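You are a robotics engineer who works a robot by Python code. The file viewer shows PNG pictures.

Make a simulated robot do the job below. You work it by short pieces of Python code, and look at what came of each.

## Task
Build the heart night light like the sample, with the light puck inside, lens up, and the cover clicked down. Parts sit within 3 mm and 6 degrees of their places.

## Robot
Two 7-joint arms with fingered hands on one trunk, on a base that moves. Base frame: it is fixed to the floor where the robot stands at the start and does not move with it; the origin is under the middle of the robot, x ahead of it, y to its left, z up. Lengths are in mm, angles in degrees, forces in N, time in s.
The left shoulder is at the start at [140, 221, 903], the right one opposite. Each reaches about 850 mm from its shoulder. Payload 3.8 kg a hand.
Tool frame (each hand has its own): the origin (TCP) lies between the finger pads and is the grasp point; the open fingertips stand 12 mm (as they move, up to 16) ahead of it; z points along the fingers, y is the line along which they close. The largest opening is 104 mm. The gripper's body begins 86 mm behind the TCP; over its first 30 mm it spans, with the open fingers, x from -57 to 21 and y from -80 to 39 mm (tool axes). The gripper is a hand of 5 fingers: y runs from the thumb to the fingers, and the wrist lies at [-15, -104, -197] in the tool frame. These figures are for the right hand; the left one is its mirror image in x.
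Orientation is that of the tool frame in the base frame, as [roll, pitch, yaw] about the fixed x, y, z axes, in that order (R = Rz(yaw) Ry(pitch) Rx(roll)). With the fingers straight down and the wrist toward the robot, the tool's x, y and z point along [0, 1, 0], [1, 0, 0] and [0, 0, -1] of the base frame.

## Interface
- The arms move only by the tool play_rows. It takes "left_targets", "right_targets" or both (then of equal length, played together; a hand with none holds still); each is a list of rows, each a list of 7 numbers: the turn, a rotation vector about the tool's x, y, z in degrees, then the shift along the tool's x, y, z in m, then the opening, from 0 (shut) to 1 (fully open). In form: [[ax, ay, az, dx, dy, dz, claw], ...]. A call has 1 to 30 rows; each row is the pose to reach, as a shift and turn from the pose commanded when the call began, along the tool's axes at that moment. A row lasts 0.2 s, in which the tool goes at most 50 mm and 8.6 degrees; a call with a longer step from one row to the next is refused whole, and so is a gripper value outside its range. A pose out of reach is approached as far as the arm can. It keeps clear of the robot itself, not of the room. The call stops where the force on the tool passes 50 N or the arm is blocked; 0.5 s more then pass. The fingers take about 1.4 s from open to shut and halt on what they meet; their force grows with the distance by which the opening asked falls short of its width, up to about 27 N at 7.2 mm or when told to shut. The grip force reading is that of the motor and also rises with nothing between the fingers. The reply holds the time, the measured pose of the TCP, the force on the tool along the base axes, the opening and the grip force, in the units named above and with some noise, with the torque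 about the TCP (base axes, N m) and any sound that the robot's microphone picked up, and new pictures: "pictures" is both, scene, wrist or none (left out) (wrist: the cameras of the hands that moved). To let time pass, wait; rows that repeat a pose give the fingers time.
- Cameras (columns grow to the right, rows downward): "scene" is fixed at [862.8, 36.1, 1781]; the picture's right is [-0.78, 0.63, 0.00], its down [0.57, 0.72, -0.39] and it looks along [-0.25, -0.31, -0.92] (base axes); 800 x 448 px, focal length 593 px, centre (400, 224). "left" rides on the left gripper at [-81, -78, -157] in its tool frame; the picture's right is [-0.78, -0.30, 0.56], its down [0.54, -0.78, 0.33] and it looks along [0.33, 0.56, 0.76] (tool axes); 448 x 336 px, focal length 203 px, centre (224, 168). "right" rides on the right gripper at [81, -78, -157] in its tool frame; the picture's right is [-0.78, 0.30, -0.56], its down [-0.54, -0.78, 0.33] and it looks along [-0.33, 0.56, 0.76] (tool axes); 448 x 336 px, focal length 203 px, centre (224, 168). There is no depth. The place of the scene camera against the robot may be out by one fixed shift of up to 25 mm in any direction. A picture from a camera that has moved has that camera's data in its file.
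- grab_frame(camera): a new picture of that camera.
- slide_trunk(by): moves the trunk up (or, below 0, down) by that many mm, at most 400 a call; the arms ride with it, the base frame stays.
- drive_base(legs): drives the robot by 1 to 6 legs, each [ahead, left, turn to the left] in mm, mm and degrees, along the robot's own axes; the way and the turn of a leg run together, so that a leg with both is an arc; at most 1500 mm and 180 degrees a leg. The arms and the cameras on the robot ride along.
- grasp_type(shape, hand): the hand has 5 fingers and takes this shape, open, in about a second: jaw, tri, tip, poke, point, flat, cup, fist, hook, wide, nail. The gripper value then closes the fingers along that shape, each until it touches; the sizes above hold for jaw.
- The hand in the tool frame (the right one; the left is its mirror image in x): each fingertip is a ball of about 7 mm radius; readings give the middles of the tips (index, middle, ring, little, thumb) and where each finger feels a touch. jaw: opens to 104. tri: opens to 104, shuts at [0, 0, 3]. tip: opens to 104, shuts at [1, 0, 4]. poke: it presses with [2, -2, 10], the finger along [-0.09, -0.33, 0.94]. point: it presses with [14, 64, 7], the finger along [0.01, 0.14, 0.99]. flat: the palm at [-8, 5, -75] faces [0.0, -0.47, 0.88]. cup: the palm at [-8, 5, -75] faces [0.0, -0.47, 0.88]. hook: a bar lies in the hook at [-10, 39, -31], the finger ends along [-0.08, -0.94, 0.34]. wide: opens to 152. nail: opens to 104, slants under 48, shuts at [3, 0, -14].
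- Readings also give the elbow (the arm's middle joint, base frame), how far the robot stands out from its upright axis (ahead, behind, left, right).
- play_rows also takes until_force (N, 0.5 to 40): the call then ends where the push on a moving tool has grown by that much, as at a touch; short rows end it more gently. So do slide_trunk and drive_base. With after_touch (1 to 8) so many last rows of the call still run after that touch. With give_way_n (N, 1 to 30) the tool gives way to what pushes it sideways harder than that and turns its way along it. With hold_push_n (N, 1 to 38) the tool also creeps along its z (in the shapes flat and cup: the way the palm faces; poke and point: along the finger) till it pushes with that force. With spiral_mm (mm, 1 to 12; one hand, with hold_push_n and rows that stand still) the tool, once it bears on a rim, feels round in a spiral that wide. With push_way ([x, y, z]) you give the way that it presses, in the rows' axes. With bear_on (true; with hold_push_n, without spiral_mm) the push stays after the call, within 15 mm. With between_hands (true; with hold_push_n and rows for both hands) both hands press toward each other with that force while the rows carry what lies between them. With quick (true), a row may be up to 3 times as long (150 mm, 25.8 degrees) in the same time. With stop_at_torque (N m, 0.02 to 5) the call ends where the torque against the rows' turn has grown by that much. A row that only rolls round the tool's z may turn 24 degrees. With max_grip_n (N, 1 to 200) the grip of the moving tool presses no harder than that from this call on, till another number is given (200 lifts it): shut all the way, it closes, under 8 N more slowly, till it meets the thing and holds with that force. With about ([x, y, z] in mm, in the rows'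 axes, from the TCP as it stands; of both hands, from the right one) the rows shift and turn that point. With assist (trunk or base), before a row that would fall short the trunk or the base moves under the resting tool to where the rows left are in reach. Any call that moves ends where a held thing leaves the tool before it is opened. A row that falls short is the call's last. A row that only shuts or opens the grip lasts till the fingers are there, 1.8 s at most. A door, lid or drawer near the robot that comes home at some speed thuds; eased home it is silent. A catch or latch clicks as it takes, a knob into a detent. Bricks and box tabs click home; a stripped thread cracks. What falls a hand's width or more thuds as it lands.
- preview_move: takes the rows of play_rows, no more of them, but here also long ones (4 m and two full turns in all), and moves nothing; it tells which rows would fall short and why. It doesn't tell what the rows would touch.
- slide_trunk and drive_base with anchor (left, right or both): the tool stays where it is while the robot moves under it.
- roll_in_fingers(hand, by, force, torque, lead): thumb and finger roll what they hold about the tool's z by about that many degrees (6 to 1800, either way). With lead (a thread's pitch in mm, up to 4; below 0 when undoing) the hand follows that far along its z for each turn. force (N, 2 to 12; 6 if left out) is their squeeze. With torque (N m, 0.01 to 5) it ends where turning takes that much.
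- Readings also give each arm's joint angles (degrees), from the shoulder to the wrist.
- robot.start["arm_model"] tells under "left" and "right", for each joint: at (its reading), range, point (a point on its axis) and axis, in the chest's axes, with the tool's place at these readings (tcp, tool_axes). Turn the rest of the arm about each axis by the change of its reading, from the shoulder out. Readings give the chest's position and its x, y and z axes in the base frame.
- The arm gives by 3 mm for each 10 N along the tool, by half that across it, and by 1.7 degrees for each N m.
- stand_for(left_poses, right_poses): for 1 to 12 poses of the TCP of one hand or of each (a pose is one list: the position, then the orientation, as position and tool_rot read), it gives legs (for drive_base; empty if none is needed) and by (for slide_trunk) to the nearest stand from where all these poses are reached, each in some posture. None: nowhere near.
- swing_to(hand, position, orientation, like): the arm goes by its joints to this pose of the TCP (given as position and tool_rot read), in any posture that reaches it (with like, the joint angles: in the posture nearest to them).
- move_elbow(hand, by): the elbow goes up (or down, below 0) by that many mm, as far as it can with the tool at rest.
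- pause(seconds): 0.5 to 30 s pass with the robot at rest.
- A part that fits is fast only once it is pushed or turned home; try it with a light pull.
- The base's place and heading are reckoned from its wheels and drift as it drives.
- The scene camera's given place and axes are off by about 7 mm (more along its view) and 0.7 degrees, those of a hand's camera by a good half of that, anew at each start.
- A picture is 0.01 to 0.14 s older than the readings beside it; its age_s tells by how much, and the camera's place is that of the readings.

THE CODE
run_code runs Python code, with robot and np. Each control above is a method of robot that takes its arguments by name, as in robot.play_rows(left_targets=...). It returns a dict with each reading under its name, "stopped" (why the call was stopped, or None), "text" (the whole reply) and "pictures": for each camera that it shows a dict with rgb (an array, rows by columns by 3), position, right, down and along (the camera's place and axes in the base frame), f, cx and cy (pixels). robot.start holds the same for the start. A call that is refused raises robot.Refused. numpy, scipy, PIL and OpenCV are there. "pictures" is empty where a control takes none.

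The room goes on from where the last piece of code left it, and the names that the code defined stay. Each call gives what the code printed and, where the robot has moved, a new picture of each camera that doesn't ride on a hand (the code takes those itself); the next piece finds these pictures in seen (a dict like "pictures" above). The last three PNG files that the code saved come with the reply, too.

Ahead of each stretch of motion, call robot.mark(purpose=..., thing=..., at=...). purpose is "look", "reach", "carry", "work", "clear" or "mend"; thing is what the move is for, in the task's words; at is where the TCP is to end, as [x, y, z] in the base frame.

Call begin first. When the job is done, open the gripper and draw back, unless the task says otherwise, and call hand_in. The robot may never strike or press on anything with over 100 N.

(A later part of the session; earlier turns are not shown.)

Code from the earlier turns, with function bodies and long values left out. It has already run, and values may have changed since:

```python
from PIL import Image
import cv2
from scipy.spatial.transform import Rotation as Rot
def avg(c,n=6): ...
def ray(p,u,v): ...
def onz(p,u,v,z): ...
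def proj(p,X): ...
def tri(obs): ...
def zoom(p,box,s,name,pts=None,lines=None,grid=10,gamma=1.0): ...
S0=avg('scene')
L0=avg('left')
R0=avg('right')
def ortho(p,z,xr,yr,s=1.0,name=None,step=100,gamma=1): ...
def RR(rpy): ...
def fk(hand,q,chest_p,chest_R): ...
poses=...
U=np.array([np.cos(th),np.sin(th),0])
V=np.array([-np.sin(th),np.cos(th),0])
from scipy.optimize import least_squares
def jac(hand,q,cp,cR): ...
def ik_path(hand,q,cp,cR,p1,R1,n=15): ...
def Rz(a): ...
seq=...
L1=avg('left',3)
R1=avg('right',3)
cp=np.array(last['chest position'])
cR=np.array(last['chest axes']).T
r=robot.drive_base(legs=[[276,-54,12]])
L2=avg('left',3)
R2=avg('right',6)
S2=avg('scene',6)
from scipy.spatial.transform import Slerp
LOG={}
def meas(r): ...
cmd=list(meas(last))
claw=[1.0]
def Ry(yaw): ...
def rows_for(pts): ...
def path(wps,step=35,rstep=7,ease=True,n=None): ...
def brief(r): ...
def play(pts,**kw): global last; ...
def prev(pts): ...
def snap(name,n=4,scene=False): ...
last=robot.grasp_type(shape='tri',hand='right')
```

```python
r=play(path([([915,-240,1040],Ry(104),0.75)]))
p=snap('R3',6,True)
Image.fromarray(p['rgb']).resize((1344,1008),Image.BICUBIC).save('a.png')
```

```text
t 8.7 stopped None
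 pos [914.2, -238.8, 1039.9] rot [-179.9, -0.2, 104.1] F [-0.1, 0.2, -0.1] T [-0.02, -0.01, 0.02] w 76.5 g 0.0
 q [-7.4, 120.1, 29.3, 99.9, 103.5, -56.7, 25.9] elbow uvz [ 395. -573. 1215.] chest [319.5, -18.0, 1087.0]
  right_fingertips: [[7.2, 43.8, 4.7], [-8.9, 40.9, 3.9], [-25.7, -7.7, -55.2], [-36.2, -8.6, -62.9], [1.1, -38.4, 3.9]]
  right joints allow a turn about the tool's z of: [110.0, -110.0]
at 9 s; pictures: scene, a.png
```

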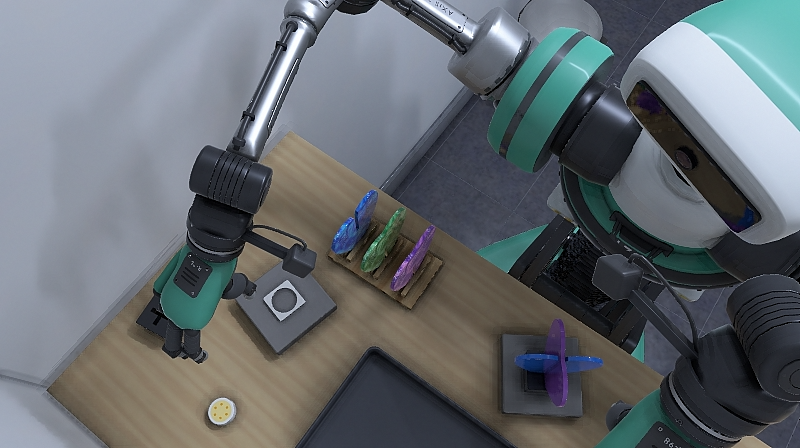

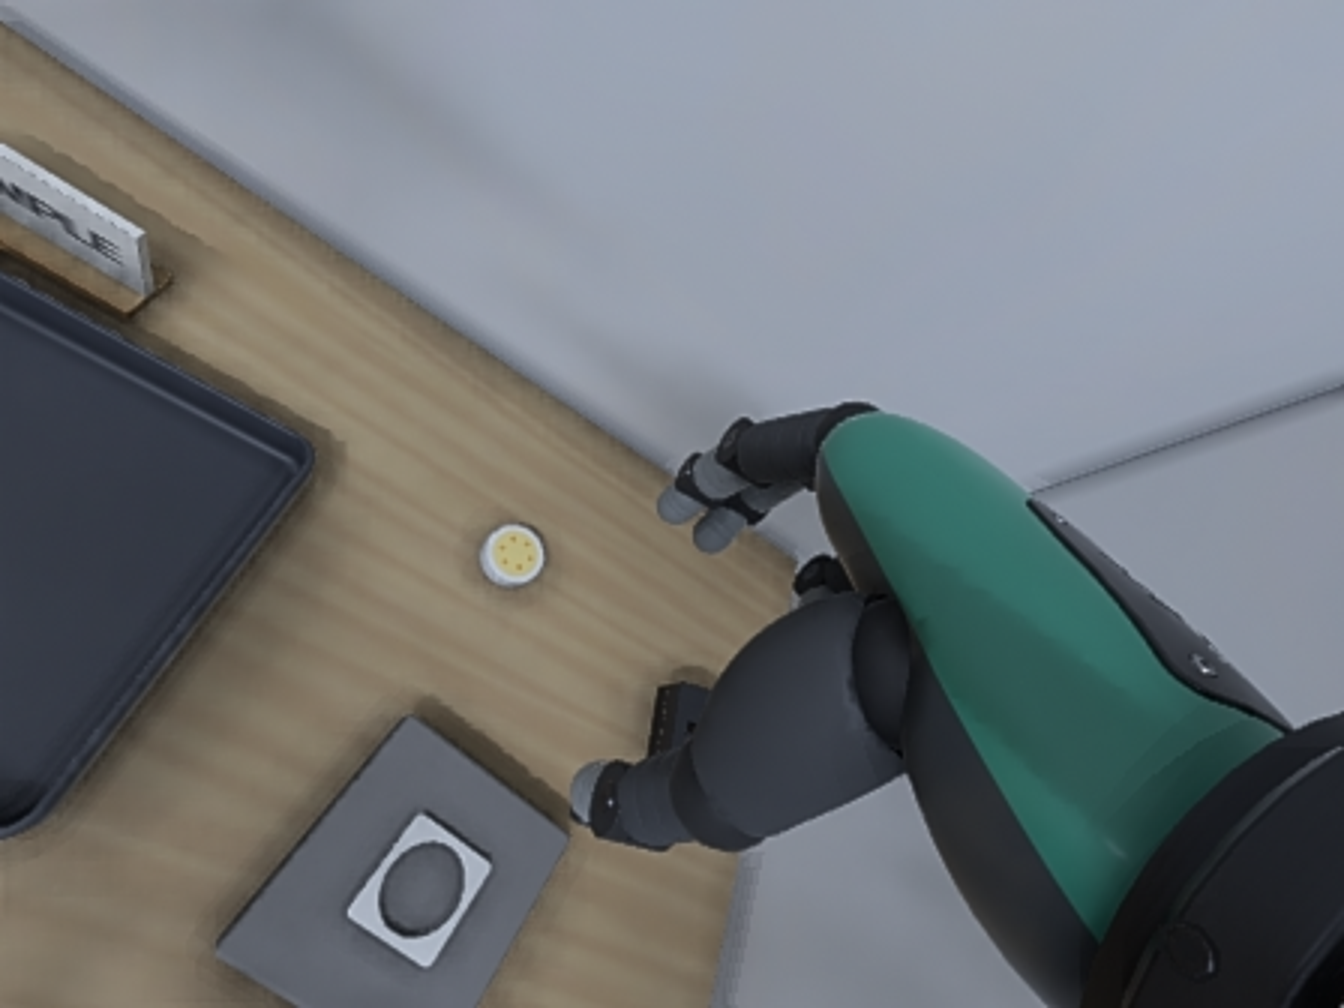

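```python
X,e=tri([(R2,153.3,178),(p,515.5/3,552/3)]);print(X,e)
r=play(path([([1004,-208,885],Ry(105),0.62)]))
p=snap('R4',6,True)
Image.fromarray(p['rgb']).resize((1344,1008),Image.BICUBIC).save('a.png')
g=[robot.grab_frame(camera='right') for _ in range(5)]
print(g[0].keys()); print([x['pictures']['right']['position'] for x in g]); print([x['pictures']['right']['along'].tolist() for x in g])
```

```text
[1000.54 -205.96  819.19] [array([-0. ,  0.2]), array([ 0.1, -0.3])]
t 10.8 stopped None
 pos [1004.5, -205.9, 885.9] rot [-179.6, 0.0, 105.2] F [-0.2, -0.2, 0.9] T [0.0, -0.01, -0.02] w 67.2 g 0.0
 q [-39.4, 133.2, 33.3, 83.1, 103.9, -34.1, 25.6] elbow uvz [ 502. -536. 1187.] chest [319.3, -18.0, 1087.0]
  right_fingertips: [[7.8, 38.9, 3.8], [-9.4, 39.1, 4.5], [-25.0, -6.7, -55.2], [-37.0, -7.5, -60.4], [0.2, -40.6, 4.0]]
  right joints allow a turn about the tool's z of: [80.0, -70.0]
dict_keys(['stopped', 'text', 'taken', 'pictures'])
[array([ 908.1, -146.6, 1042.9]), array([ 908.1, -146.6, 1042.9]), array([ 908.1, -146.6, 1042.9]), array([ 908.1, -146.6, 1042.9]), array([ 908.1, -146.6, 1042.9])]
[[0.6195, -0.1774, -0.7647], [0.6195, -0.1774, -0.7647], [0.6195, -0.1774, -0.7647], [0.6195, -0.1774, -0.7647], [0.6195, -0.1774, -0.7647]]
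at 11 s; pictures: scene, a.png
```

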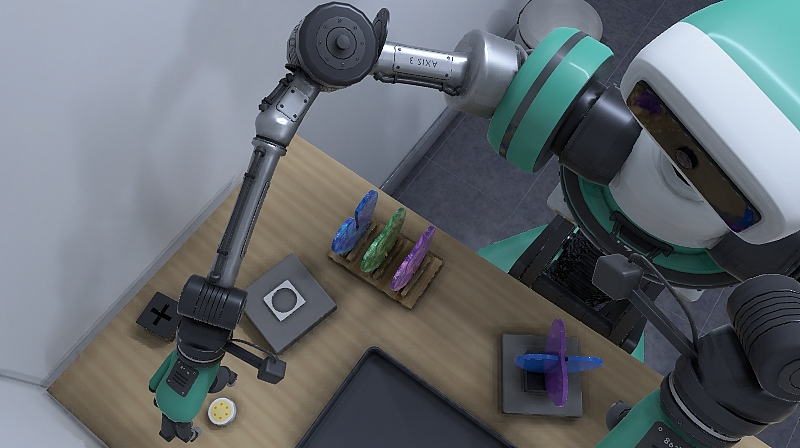

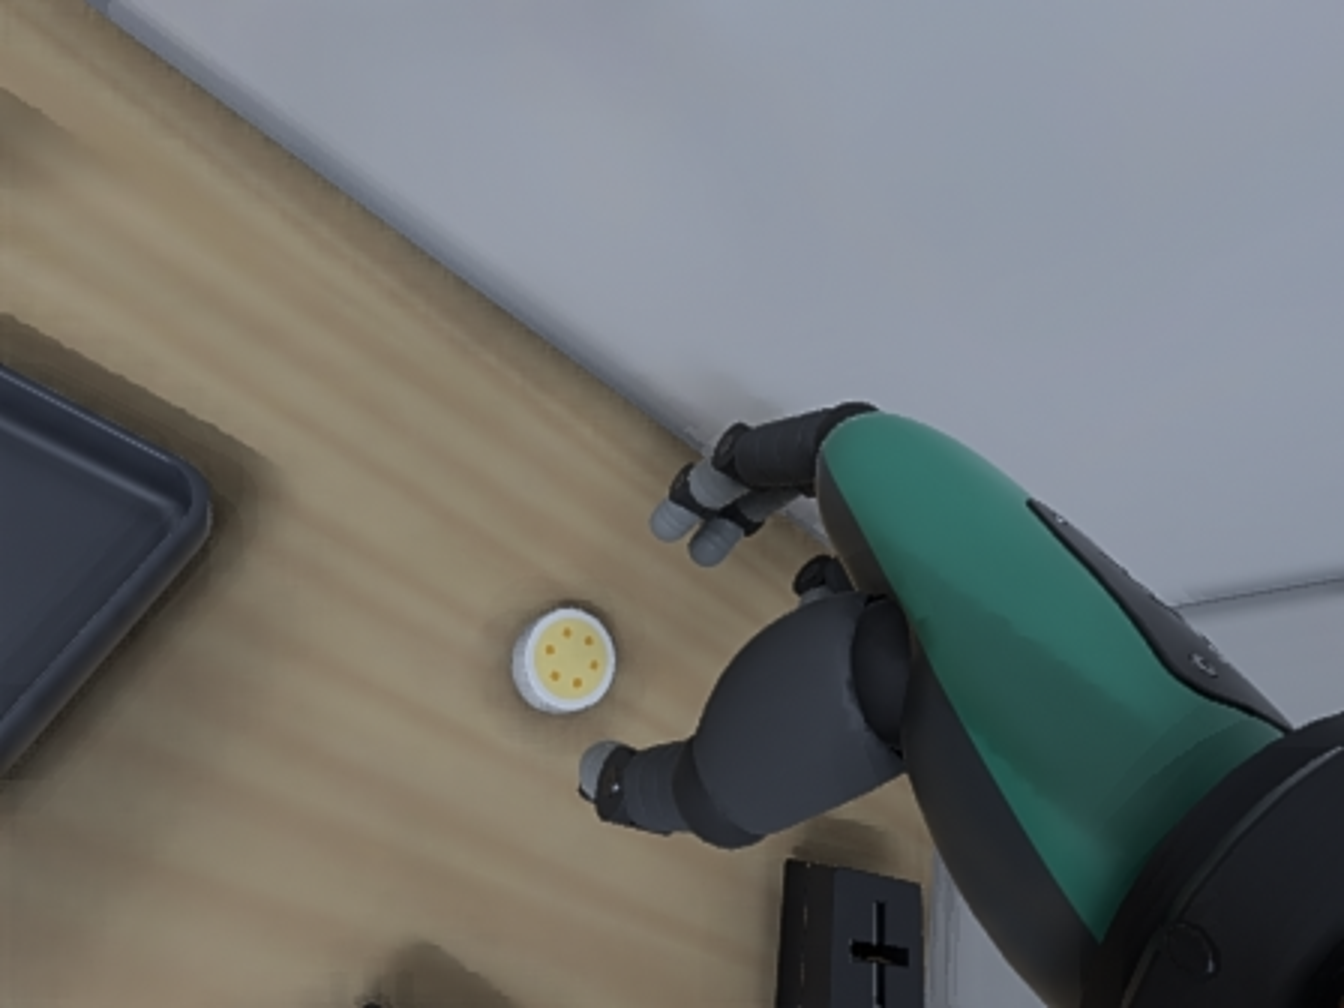

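```python
R3=LOG['R3']['cam'];R4=LOG['R4']['cam']
zoom(R3,(65,230,200,336),9,'a.png')
zoom(R4,(160,190,320,336),8,'b.png',gamma=0.6)
zoom(R2,(85,160,220,290),9,'c.png',gamma=0.8)
# nominal mount
def camT(p): return np.stack([p['right'],p['down'],p['along']],1),p['position']
Ms=[]
for k in ['R2','R3','R4']:
    Rc,pc=camT(LOG[k]['cam']);pt,Rt=meas(LOG[k]['r'])
    print(Rt.T@(pc-pt),np.round((Rt.T@Rc).T,4).tolist())
Rc,pc=camT(R0);pt,Rt=meas(robot.start);print(Rt.T@(pc-pt),np.round((Rt.T@Rc).T,4).tolist())
```

```text
[  82.73  -78.37 -157.11] [[-0.7752, 0.2962, -0.5578], [-0.5361, -0.7757, 0.3333], [-0.3339, 0.5574, 0.7602]]
[  82.34  -77.58 -156.38] [[-0.7762, 0.2951, -0.5571], [-0.5336, -0.7783, 0.3312], [-0.3358, 0.5543, 0.7616]]
[  82.5   -78.57 -156.46] [[-0.7757, 0.2965, -0.5572], [-0.5358, -0.776, 0.3328], [-0.3336, 0.5566, 0.7608]]
[  80.96  -77.54 -156.8 ] [[-0.776, 0.2959, -0.557], [-0.5348, -0.777, 0.3323], [-0.3344, 0.5557, 0.7611]]
at 11 s; pictures: a.png, b.png, c.png
```

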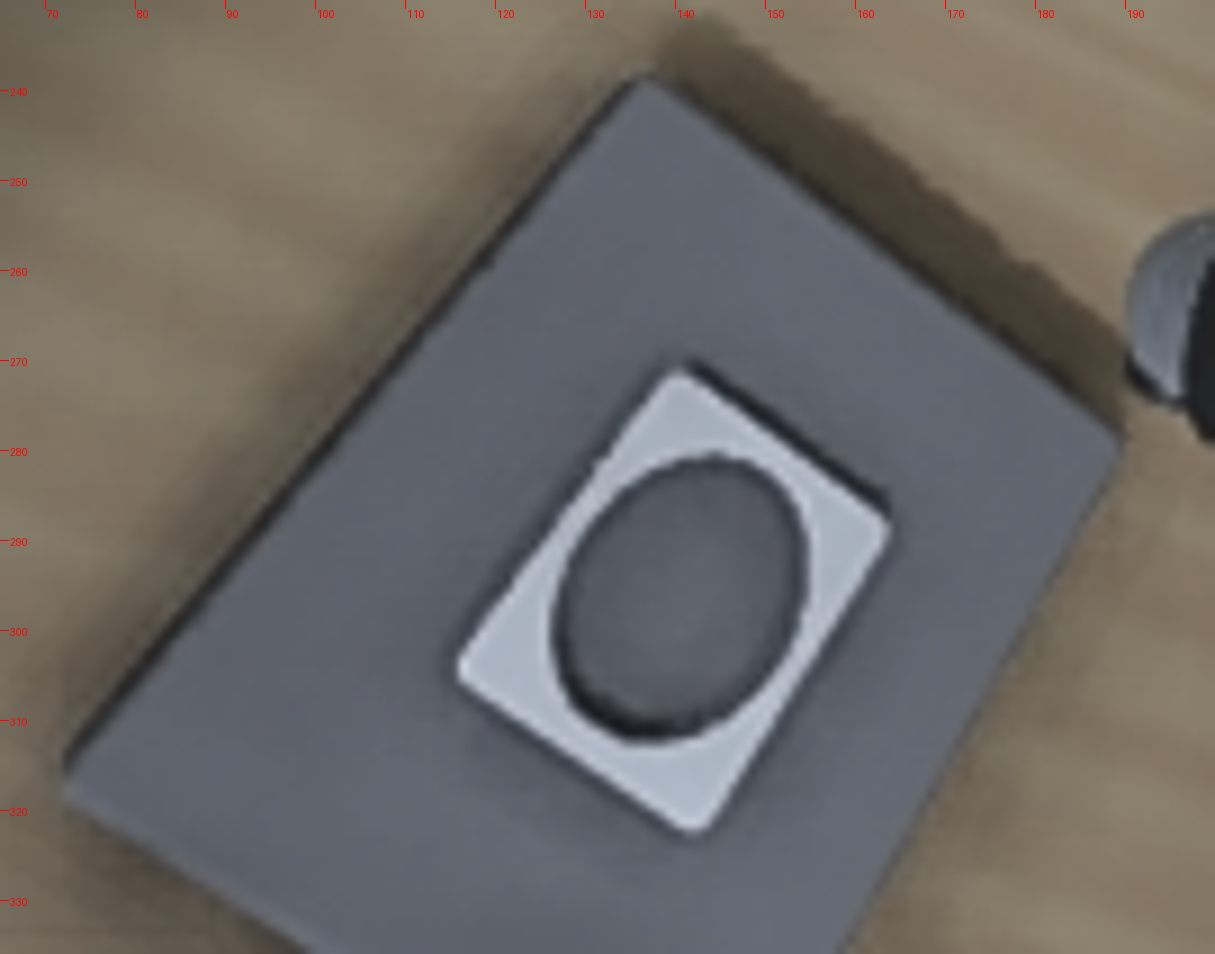

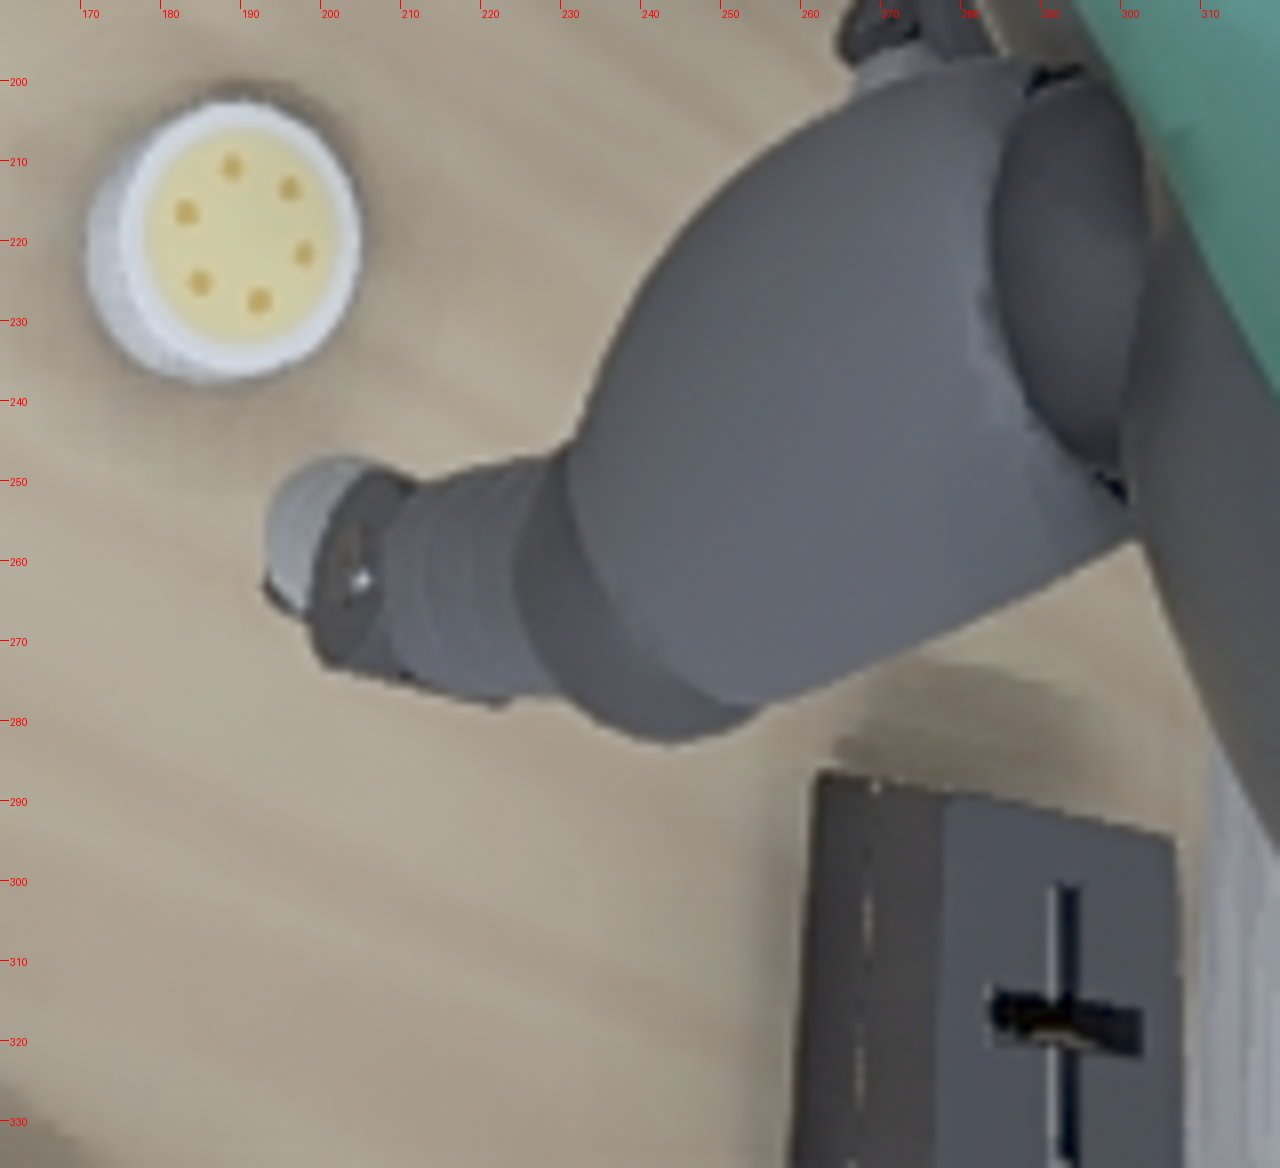

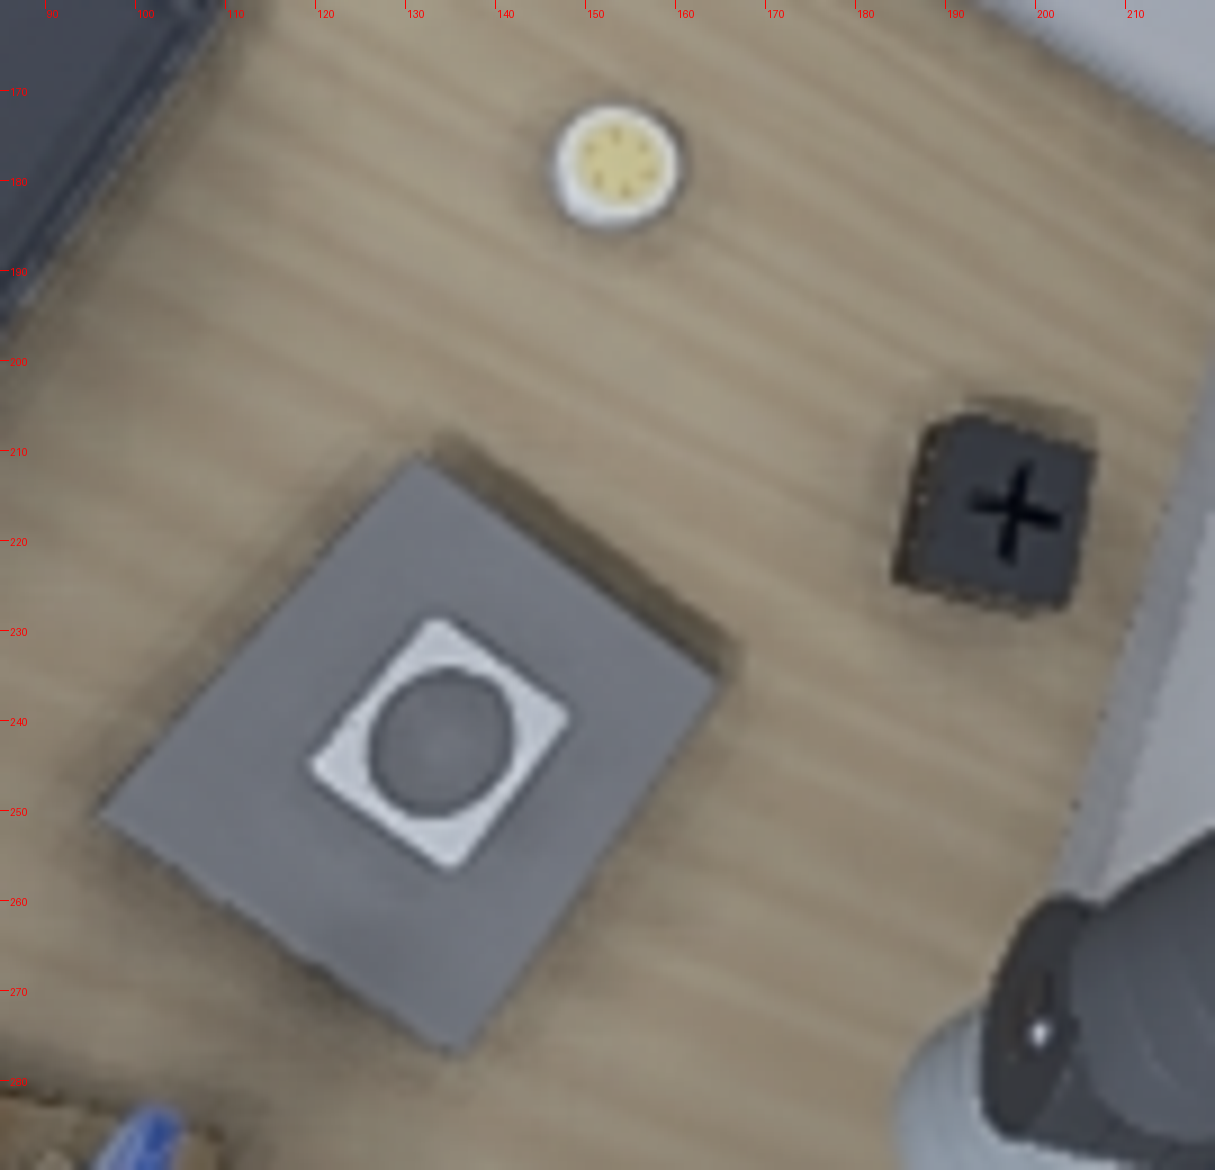

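```python
from scipy.ndimage import map_coordinates
PAR={};SIG={};PRI={}
def setp(**kw):
    for k,v in kw.items():
        if isinstance(v,tuple): PAR[k]=float(v[0]);PRI[k]=float(v[0]);SIG[k]=v[1]
        else: PAR[k]=float(v)
for c,st,sr in [('right',2.5,0.3),('left',2.5,0.3),('scene',14,0.5)]:
    for i in range(3): setp(**{f'{c}_t{i}':(0,st),f'{c}_r{i}':(0,sr)})
setp(ox=(0,6),oy=(0,6),oth=(0,0.6))
setp(zt=(800,20),bx=(838,20),by=(-288,20),bth=(1.5,5),bw=(61,5),bh=(18,6),sw=(26,3),sh=(5,3),pr=(21,3),
     px=(1003,20),py=(-206,20),prad=(20.5,3),ph=(14,4),lr=(16.5,3),
     cx=(1005,20),cy=(-395,20),cth=(21,5),cw=(30,4),ch=(30,8),sl=(19,4),sw1=(3.5,1.5),sw2=(3.5,1.5))
def camtrue(v,P):
    p=v['cam'];k=v['kind'];Rc,pc=camT(p)
    pc=pc+Rc@np.array([P[f'{k}_t{i}'] for i in range(3)])
    Rc=Rc@Rot.from_rotvec([P[f'{k}_r{i}'] for i in range(3)],degrees=True).as_matrix()
    if v.get('pre'):
        Z=Rz(P['oth']);o=np.array([284,-25,0.]);pc=Z@(pc-o)+o+[P['ox'],P['oy'],0];Rc=Z@Rc
    return dict(p,right=Rc[:,0],down=Rc[:,1],along=Rc[:,2],position=pc)
def rz(a):
    c,s_=np.cos(np.radians(a)),np.sin(np.radians(a));return np.array([[c,-s_,0],[s_,c,0],[0,0,1]])
def seg(a,b,n,m=0.12):
    t=np.linspace(m,1-m,n)[:,None];a=np.array(a,float);b=np.array(b,float)
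    X=a+(b-a)*t;return X,X+(b-a)/np.linalg.norm(b-a)*0.1
def sq(x,y,z,th,w,i,n,w2=None):
    # side i: 0 = +x, 1 = +y, 2 = -x, 3 = -y
    R=rz(th+90*i);c=np.array([x,y,z]);w2=w if w2 is None else w2
    return seg(c+R@[w,-w2,0],c+R@[w,w2,0],n)
def circ(x,y,z,r,a0,a1,n):
    a=np.radians(np.linspace(a0,a1,n));f=lambda a:np.stack([x+r*np.cos(a),y+r*np.sin(a),z+0*a],1)
    return f(a),f(a+0.005)
EX={}
def edge(nm,P,v):
    k=nm[0]
    if k=='base': return sq(P['bx'],P['by'],P['zt']+P['bh'],P['bth'],P['bw'],nm[1],14)
    if k=='baseb': return sq(P['bx'],P['by'],P['zt'],P['bth'],P['bw'],nm[1],10)
    if k=='boss': return sq(P['bx'],P['by'],P['zt']+P['bh']+P['sh'],P['bth'],P['sw'],nm[1],10)
    if k=='pocket': return circ(P['bx'],P['by'],P['zt']+P['bh']+P['sh'],P['pr'],0,348,30)
    if k in('pucktop','puckbot'):
        d=v['cam']['position']-[1003,-206,0];a=np.degrees(np.arctan2(d[1],d[0]))
        if k=='pucktop': return circ(P['px'],P['py'],P['zt']+P['ph'],P['prad'],a+100,a+260,14)
        return circ(P['px'],P['py'],P['zt'],P['prad'],a-70,a+70,12)
    if k=='lens': return circ(P['px'],P['py'],P['zt']+P['ph']+0.3,P['lr'],0,342,20)
    if k=='cov': return sq(P['cx'],P['cy'],P['zt']+P['ch'],P['cth'],P['cw'],nm[1],10)
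    if k=='covb': return sq(P['cx'],P['cy'],P['zt'],P['cth'],P['cw'],nm[1],10)
    return EX[k](nm,P,v)
def measure(v,P,rng=2.0):
    c=camtrue(v,P);img=v['cam']['rgb'].astype(float);H,Wd=img.shape[:2];out=[]
    ts=np.arange(-rng-0.5,rng+0.51,0.125)
    for nm in v['edges']:
        X,X2=edge(nm,P,v);uv=proj(c,X);t=proj(c,X2)-uv;t/=np.linalg.norm(t,axis=1)[:,None];nrm=np.stack([-t[:,1],t[:,0]],1)
        prof=0
        for off in(-0.7,0,0.7):
            Q=uv[:,None]+nrm[:,None]*ts[None,:,None]+off*t[:,None]-0.5
            prof=prof+np.stack([cv2.remap(img[...,ch].astype(np.float32),Q[...,0].astype(np.float32),Q[...,1].astype(np.float32),cv2.INTER_CUBIC) for ch in range(3)],-1)/3
        g=np.linalg.norm(prof[:,8:]-prof[:,:-8],axis=2);tg=ts[4:-4]
        j=g.argmax(1);ok=(j>0)&(j<len(tg)-1)&(g.max(1)>v.get('thr',7))&(uv[:,0]>3)&(uv[:,0]<Wd-3)&(uv[:,1]>3)&(uv[:,1]<H-3)
        if 'mask' in v: ok&=v['mask'](uv)
        d=np.zeros(len(j))
        for i in np.where(ok)[0]:
            w=np.clip(g[i]-0.7*g[i,j[i]],0,None)*(abs(tg-tg[j[i]])<1.0);d[i]=(w*tg).sum()/w.sum()
        out.append((nm,ok,uv+nrm*d[:,None],nrm))
    v['m']=out
def resid(views,P,split=False):
    R=[];D={}
    for v in views:
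        c=camtrue(v,P)
        for nm,ok,q,nrm in v.get('m',[]):
            e=((proj(c,edge(nm,P,v)[0])-q)*nrm).sum(1)[ok];R.append(e/v.get('s',0.4));D[(v['name'],nm)]=e
        for fn,uv,sg in v.get('pts',[]):
            e=proj(c,fn(P))-uv;R.append(e/sg);D[(v['name'],tuple(uv))]=e
    return D if split else np.concatenate(R)
def solve(views,free,rng=None,iters=1,loss='cauchy',show=True):
    for it in range(iters):
        if rng:
            for v in views: measure(v,PAR,rng)
        def f(x):
            P=dict(PAR);P.update(zip(free,x));r=resid(views,P)
            if loss=='cauchy': r=np.sign(r)*np.sqrt(np.log1p(r**2))
            return np.r_[r,[(P[k]-PRI[k])/SIG[k] for k in free if k in SIG]]
        s_=least_squares(f,[PAR[k] for k in free],method='lm',diff_step=None,x_scale=1.0,max_nfev=3000)
        PAR.update(zip(free,s_.x))
    sd=np.sqrt(np.diag(np.linalg.inv(s_.jac.T@s_.jac)))
    if show: print('  '.join(f'{k}={PAR[k]:.2f}±{d:.2f}' for k,d in zip(free,sd)))
def report(views):
    D=resid(views,PAR,True)
    for v in views:
        print(v['name'],'; '.join(f"{''.join(map(str,k[1]))}:{e.mean():+.2f}/{e.std():.2f}({len(e)})" for k,e in D.items() if k[0]==v['name'] and len(e)))
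def show(v,box,s,name,edges=None,gamma=1):
    c=camtrue(v,PAR)
    return zoom(c,box,s,name,lines=[edge(nm,PAR,v)[0] for nm in (edges or v['edges'])],gamma=gamma)
def corner(kind,i):
    sx,sy={'A':(-1,-1),'B':(-1,1),'C':(1,1),'D':(1,-1)}[i]
    if kind=='base': return lambda P:np.array([P['bx'],P['by'],P['zt']+P['bh']])+rz(P['bth'])@[sx*P['bw'],sy*P['bw'],0]
    if kind=='boss': return lambda P:np.array([P['bx'],P['by'],P['zt']+P['bh']+P['sh']])+rz(P['bth'])@[sx*P['sw'],sy*P['sw'],0]
    if kind=='cov': return lambda P:np.array([P['cx'],P['cy'],P['zt']+P['ch']])+rz(P['cth'])@[sx*P['cw'],sy*P['cw'],0]
    if kind=='covb': return lambda P:np.array([P['cx'],P['cy'],P['zt']])+rz(P['cth'])@[sx*P['cw'],sy*P['cw'],0]
    if kind=='baseb': return lambda P:np.array([P['bx'],P['by'],P['zt']])+rz(P['bth'])@[sx*P['bw'],sy*P['bw'],0]
fp=lambda P:np.array([P['px'],P['py'],P['zt']+P['ph']+0.3]);fc=lambda P:np.array([P['cx'],P['cy'],P['zt']+P['ch']])
def cps(kind,**kw): return [(corner(kind,k),np.array(v,float),0.5) for k,v in kw.items()]
def pt(f,u,v,s=0.3): return [(f,np.array([u,v],float),s)]
vS=dict(name='S',cam=S0,kind='scene',edges=[],pts=cps('base',A=(292.8,253.2),B=(336.5,305.3),C=(277.5,352.5),D=(234,297.6))+cps('boss',A=(287.3,279.5),B=(306.2,301.5),C=(280.5,321.5),D=(263,298.7))+cps('cov',A=(157.3,291.5),B=(185.9,306.3),C=(165.4,337.8),D=(135.9,322.3))+cps('covb',B=(192,312),C=(172.3,342.2))+pt(fp,220.9,411.0))
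vR0=dict(name='R0',cam=R0,kind='right',pre=True,edges=[],pts=cps('base',A=(192.1,134),C=(173.5,83.8),D=(206,108.5))+cps('baseb',A=(189.8,137.8))+cps('boss',A=(188.1,118.5),B=(172.3,108.5),C=(180,96.6),D=(194.4,106.9))+pt(fp,182.75,62.6)+pt(fc,228.4,96.9,0.5))
vL0=dict(name='L0',cam=L0,kind='left',pre=True,edges=[],pts=cps('base',C=(308.5,16.9))+cps('baseb',C=(310,23))+cps('boss',B=(343.5,14.4),C=(329.4,6.9))+pt(fp,282.9,9))
vR2=dict(name='R2',cam=R2,kind='right',edges=[],pts=cps('base',A=(135.7,277.4),B=(95.3,250.6),C=(131.4,210.2),D=(165.4,235.5))+cps('boss',A=(135.2,257),B=(118.9,245),C=(133.4,228.2),D=(148.6,239.6))+pt(fp,153.9,177.9)+pt(fc,197.8,217))
vR3=dict(name='R3',cam=R3,kind='right',edges=[],pts=cps('base',B=(71.6,318),C=(137,237.8),D=(190,278.5))+cps('boss',A=(142.4,323.2),B=(115,304),C=(140.2,270),D=(164.4,288.2))+pt(fp,171.9,184.1,0.4))
vR4=dict(name='R4',cam=R4,kind='right',edges=[],pts=pt(fp,190.65,219.3)+pt(fc,293.2,317.3,0.7)+cps('cov',C=(278,289),D=(306.8,294.5))+cps('covb',C=(262,286)))
VW=[vS,vR0,vL0,vR2,vR3,vR4]
CAMP=[k for k in PAR if k.startswith(('right_','left_','scene_'))]+['ox','oy','oth']
solve(VW,CAMP+['zt','bx','by','bth','bw','bh','sw','sh','px','py','ph','cx','cy','cth','cw','ch'],loss=None)
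for k,e in resid(VW,PAR,True).items():
    if abs(e).max()>0.5: print(k,e)
```

```text
right_t0=0.55±2.12  right_r0=-0.30±0.14  right_t1=-3.53±2.09  right_r1=-0.15±0.08  right_t2=0.81±2.32  right_r2=0.00±0.20  left_t0=2.78±2.22  left_r0=-0.19±0.21  left_t1=1.06±2.21  left_r1=0.38±0.24  left_t2=-2.17±2.24  left_r2=0.09±0.25  scene_t0=8.34±6.21  scene_r0=0.35±0.37  scene_t1=5.38±6.60  scene_r1=0.25±0.36  scene_t2=16.94±4.44  scene_r2=-0.14±0.23  ox=-0.91±1.61  oy=-3.95±2.64  oth=0.40±0.21  zt=801.59±2.65  bx=829.67±2.34  by=-285.30±2.39  bth=2.15±0.26  bw=59.62±0.29  bh=20.90±1.20  sw=25.17±0.19  sh=7.16±0.82  px=1004.43±2.37  py=-206.33±2.30  ph=10.07±1.38  cx=997.28±2.52  cy=-388.25±2.68  cth=25.05±0.45  cw=28.48±0.24  ch=29.40±0.90
('S', (np.float64(192.0), np.float64(312.0))) [ 0.01 -0.6 ]
('R0', (np.float64(192.1), np.float64(134.0))) [0.58 0.95]
('R0', (np.float64(172.3), np.float64(108.5))) [ 0.15 -0.91]
('L0', (np.float64(308.5), np.float64(16.9))) [ 0.11 -0.54]
('L0', (np.float64(310.0), np.float64(23.0))) [0.51 0.66]
('R2', (np.float64(165.4), np.float64(235.5))) [-0.38  0.7 ]
('R2', (np.float64(118.9), np.float64(245.0))) [-0.12  0.77]
('R3', (np.float64(71.6), np.float64(318.0))) [ 0.13 -0.97]
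at 11 s; pictures: none, as the robot has not moved
```

```python
B4=[('base',i) for i in range(4)];O4=[('boss',i) for i in range(4)]+[('pocket',)];PK=[('pucktop',),('puckbot',),('lens',)]
vS['edges']=[('base',0),('base',2),('base',3),('baseb',1)]+O4+PK+[('cov',2),('cov',3),('covb',1),('cov',0)]
vR0['edges']=[('base',0),('base',1),('base',3),('baseb',2)]+O4+PK
vR0['mask']=lambda uv:~((uv[:,0]<183)&(uv[:,1]>112)&(uv[:,0]>160))&~(uv[:,0]<158)
vL0['edges']=PK
vR2['edges']=B4+O4+PK+[('cov',0),('cov',3),('covb',1)]
vR3['edges']=[('base',0),('base',2),('base',3)]+O4+PK
vR4['edges']=PK+[('cov',0),('cov',3),('covb',1),('cov',1)]
for v in VW:
    v['pts0']=v['pts'];v['pts']=[(f,uv,sg*2) for f,uv,sg in v['pts0']]
OBJ=['zt','bx','by','bth','bw','bh','sw','sh','pr','px','py','ph','prad','lr','cx','cy','cth','cw','ch']
solve(VW,CAMP+OBJ,rng=1.5,iters=3)
def report(views):
    D=resid(views,PAR,True)
    for v in views:
        print(v['name'],'; '.join(f"{''.join(map(str,k[1]))}:{e.mean():+.2f}/{e.std():.2f}({len(e)})" for k,e in D.items() if k[0]==v['name'] and len(e) and isinstance(k[1][0],str)))
report(VW)
def tipcircles(v,r,rad=7):
    c=camtrue(v,PAR);pt_,Rt=meas(r);out=[]
    for i in(0,1,4):
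        X=pt_+Rt@np.array(r['right_fingertips'][i]);d=X-c['position'];d/=np.linalg.norm(d)
        a=np.cross(d,[0,0,1]);a/=np.linalg.norm(a);b=np.cross(d,a);t=np.linspace(0,2*np.pi,40)[:,None]
        out.append(X+rad*(a*np.cos(t)+b*np.sin(t)))
    return out
c=camtrue(vR4,PAR)
zoom(c,(160,150,260,280),9,'a.png',lines=tipcircles(vR4,LOG['R4']['r'])+[edge(nm,PAR,vR4)[0] for nm in PK])
show(vS,(125,245,345,440),6,'b.png')
```

```text
right_t0=0.72±2.12  right_r0=-0.22±0.11  right_t1=-3.58±2.11  right_r1=-0.20±0.03  right_t2=0.76±2.31  right_r2=-0.24±0.17  left_t0=2.26±2.22  left_r0=-0.22±0.20  left_t1=1.74±2.23  left_r1=0.39±0.23  left_t2=-1.86±2.28  left_r2=0.15±0.25  scene_t0=10.49±4.39  scene_r0=-0.05±0.27  scene_t1=-3.33±5.07  scene_r1=0.04±0.26  scene_t2=19.58±3.05  scene_r2=-0.43±0.16  ox=2.34±1.04  oy=-4.71±1.59  oth=0.35±0.12  zt=802.62±2.34  bx=829.52±2.33  by=-285.40±2.21  bth=2.39±0.22  bw=59.18±0.13  bh=23.00±0.65  sw=25.04±0.08  sh=7.39±0.48  pr=20.42±0.08  px=1003.36±2.28  py=-205.93±2.15  ph=11.11±0.41  prad=19.83±0.12  lr=19.71±0.10  cx=997.68±2.47  cy=-387.69±2.27  cth=24.85±0.35  cw=29.18±0.11  ch=29.93±0.35
S base0:-0.19/0.25(14); base2:-0.38/0.10(14); base3:+0.22/0.05(14); baseb1:+0.11/0.04(10); boss0:-0.13/0.06(10); boss1:+0.08/0.06(10); boss2:+0.13/0.04(10); boss3:-0.01/0.03(10); pocket:-0.07/0.12(30); pucktop:+0.04/0.09(14); puckbot:+0.13/0.47(10); lens:-0.05/0.30(20); cov2:-0.07/0.07(10); cov3:-0.04/0.04(10); covb1:+0.03/0.03(10); cov0:-0.00/0.50(10)
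R0 base0:-0.44/0.10(14); base1:+0.02/0.37(13); base3:+0.23/0.27(14); baseb2:-0.45/0.00(1); boss0:-0.06/0.03(8); boss1:+0.17/0.02(10); boss2:-0.21/0.10(7); boss3:-0.04/0.05(10); pocket:+0.13/0.36(28); pucktop:+0.04/0.10(14); puckbot:+0.17/0.16(10); lens:+0.02/0.36(20)
L0 pucktop:+0.07/0.14(14); puckbot:+0.25/0.25(12); lens:+0.21/0.41(19)
R2 base0:-0.17/0.05(14); base1:+0.32/0.09(14); base2:-0.07/0.19(14); base3:+0.14/0.33(14); boss0:-0.28/0.05(10); boss1:+0.01/0.08(10); boss2:+0.17/0.06(10); boss3:-0.04/0.03(10); pocket:+0.09/0.14(30); pucktop:-0.03/0.06(14); puckbot:+0.52/0.26(12); lens:-0.18/0.27(19); cov0:+0.20/0.12(10); cov3:+0.14/0.14(10); covb1:+0.07/0.06(10)
R3 base0:+0.01/0.08(14); base2:-0.85/0.12(4); base3:+0.14/0.32(10); boss0:+0.03/0.06(10); boss1:+0.08/0.06(10); boss2:-0.08/0.05(10); boss3:-0.02/0.04(10); pocket:-0.04/0.15(30); pucktop:+0.15/0.09(14); puckbot:-0.03/0.52(12); lens:-0.14/0.34(19)
R4 pucktop:-0.19/0.10(14); puckbot:-0.12/0.13(10); lens:+0.04/0.30(20); cov0:-0.11/0.13(10); cov3:+0.06/0.12(8); covb1:-0.16/0.14(10); cov1:+0.11/0.11(8)
at 11 s; pictures: a.png, b.png
```

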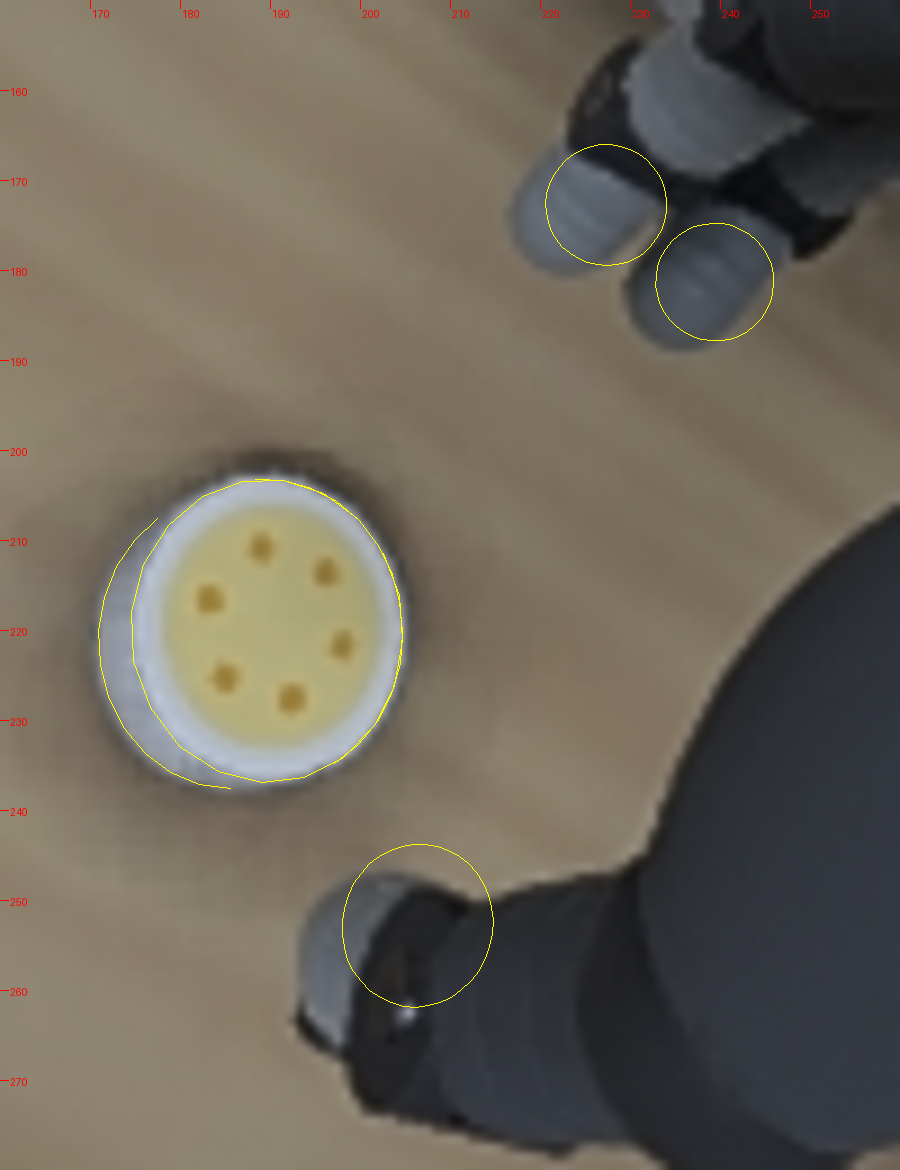

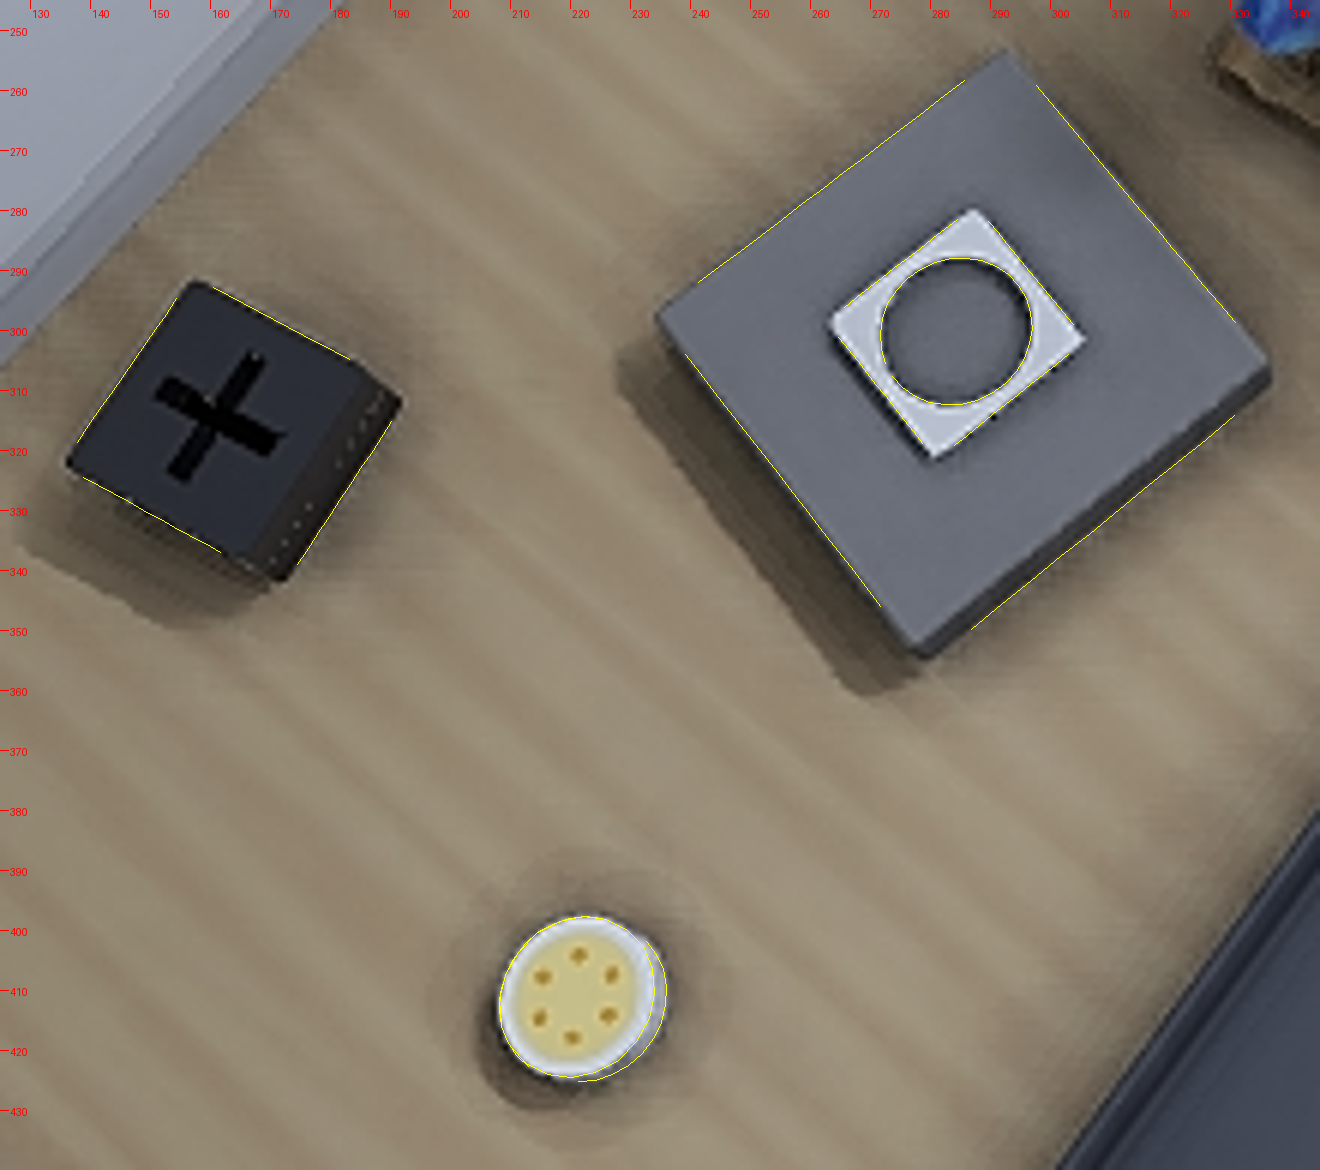

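```python
Rc,pc=camT(R0);pt_,Rt=meas(robot.start)
MR=Rt.T@Rc; MT=np.array([81,-77.7,-156.8])
def toolof(p):
    Rc,pc=camT(p);u_,_,vt=np.linalg.svd(Rc@MR.T);Rt=u_@vt;return pc-Rt@MT,Rt
def rpy(R): return Rot.from_matrix(R).as_euler('xyz',degrees=True)
for k in ['R2','R3','R4']:
    p_,R_=toolof(LOG[k]['cam']);print(k,p_,rpy(R_),LOG[k]['r']['right_position'],LOG[k]['r']['right_tool_rot'])
def tipsW(k):
    p_,R_=toolof(LOG[k]['cam']);return [p_+R_@np.array(t) for t in LOG[k]['r']['right_fingertips']]
def ball(c,X,rad=7):
    d=X-c['position'];d/=np.linalg.norm(d);a=np.cross(d,[0,0,1]);a/=np.linalg.norm(a);b=np.cross(d,a);t=np.linspace(0,2*np.pi,40)[:,None]
    return X+rad*(a*np.cos(t)+b*np.sin(t))
ims=[]
for k,box in [('R2',(140,115,290,255)),('R3',(140,255,290,395)),('R4',(130,308,280,448))]:
    c=camtrue(dict(cam=LOG[k]['scene'],kind='scene'),PAR)
    zoom(c,box,8,k+'.png',lines=[ball(c,X) for i,X in enumerate(tipsW(k)) if i in(0,1,4)],gamma=0.7)
```

```text
R2 [ 830.11 -267.52 1266.86] [-179.99    0.12  102.49] [830.8, -269.2, 1266.4] [-179.9, 0.1, 102.4]
R3 [ 913.75 -237.75 1039.44] [-179.84   -0.17  104.  ] [914.2, -238.8, 1039.9] [-179.9, -0.2, 104.1]
R4 [1003.43 -204.51  885.6 ] [-179.64   -0.01  105.28] [1004.5, -205.9, 885.9] [-179.6, 0.0, 105.2]
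at 11 s; pictures: R2.png, R3.png, R4.png
```

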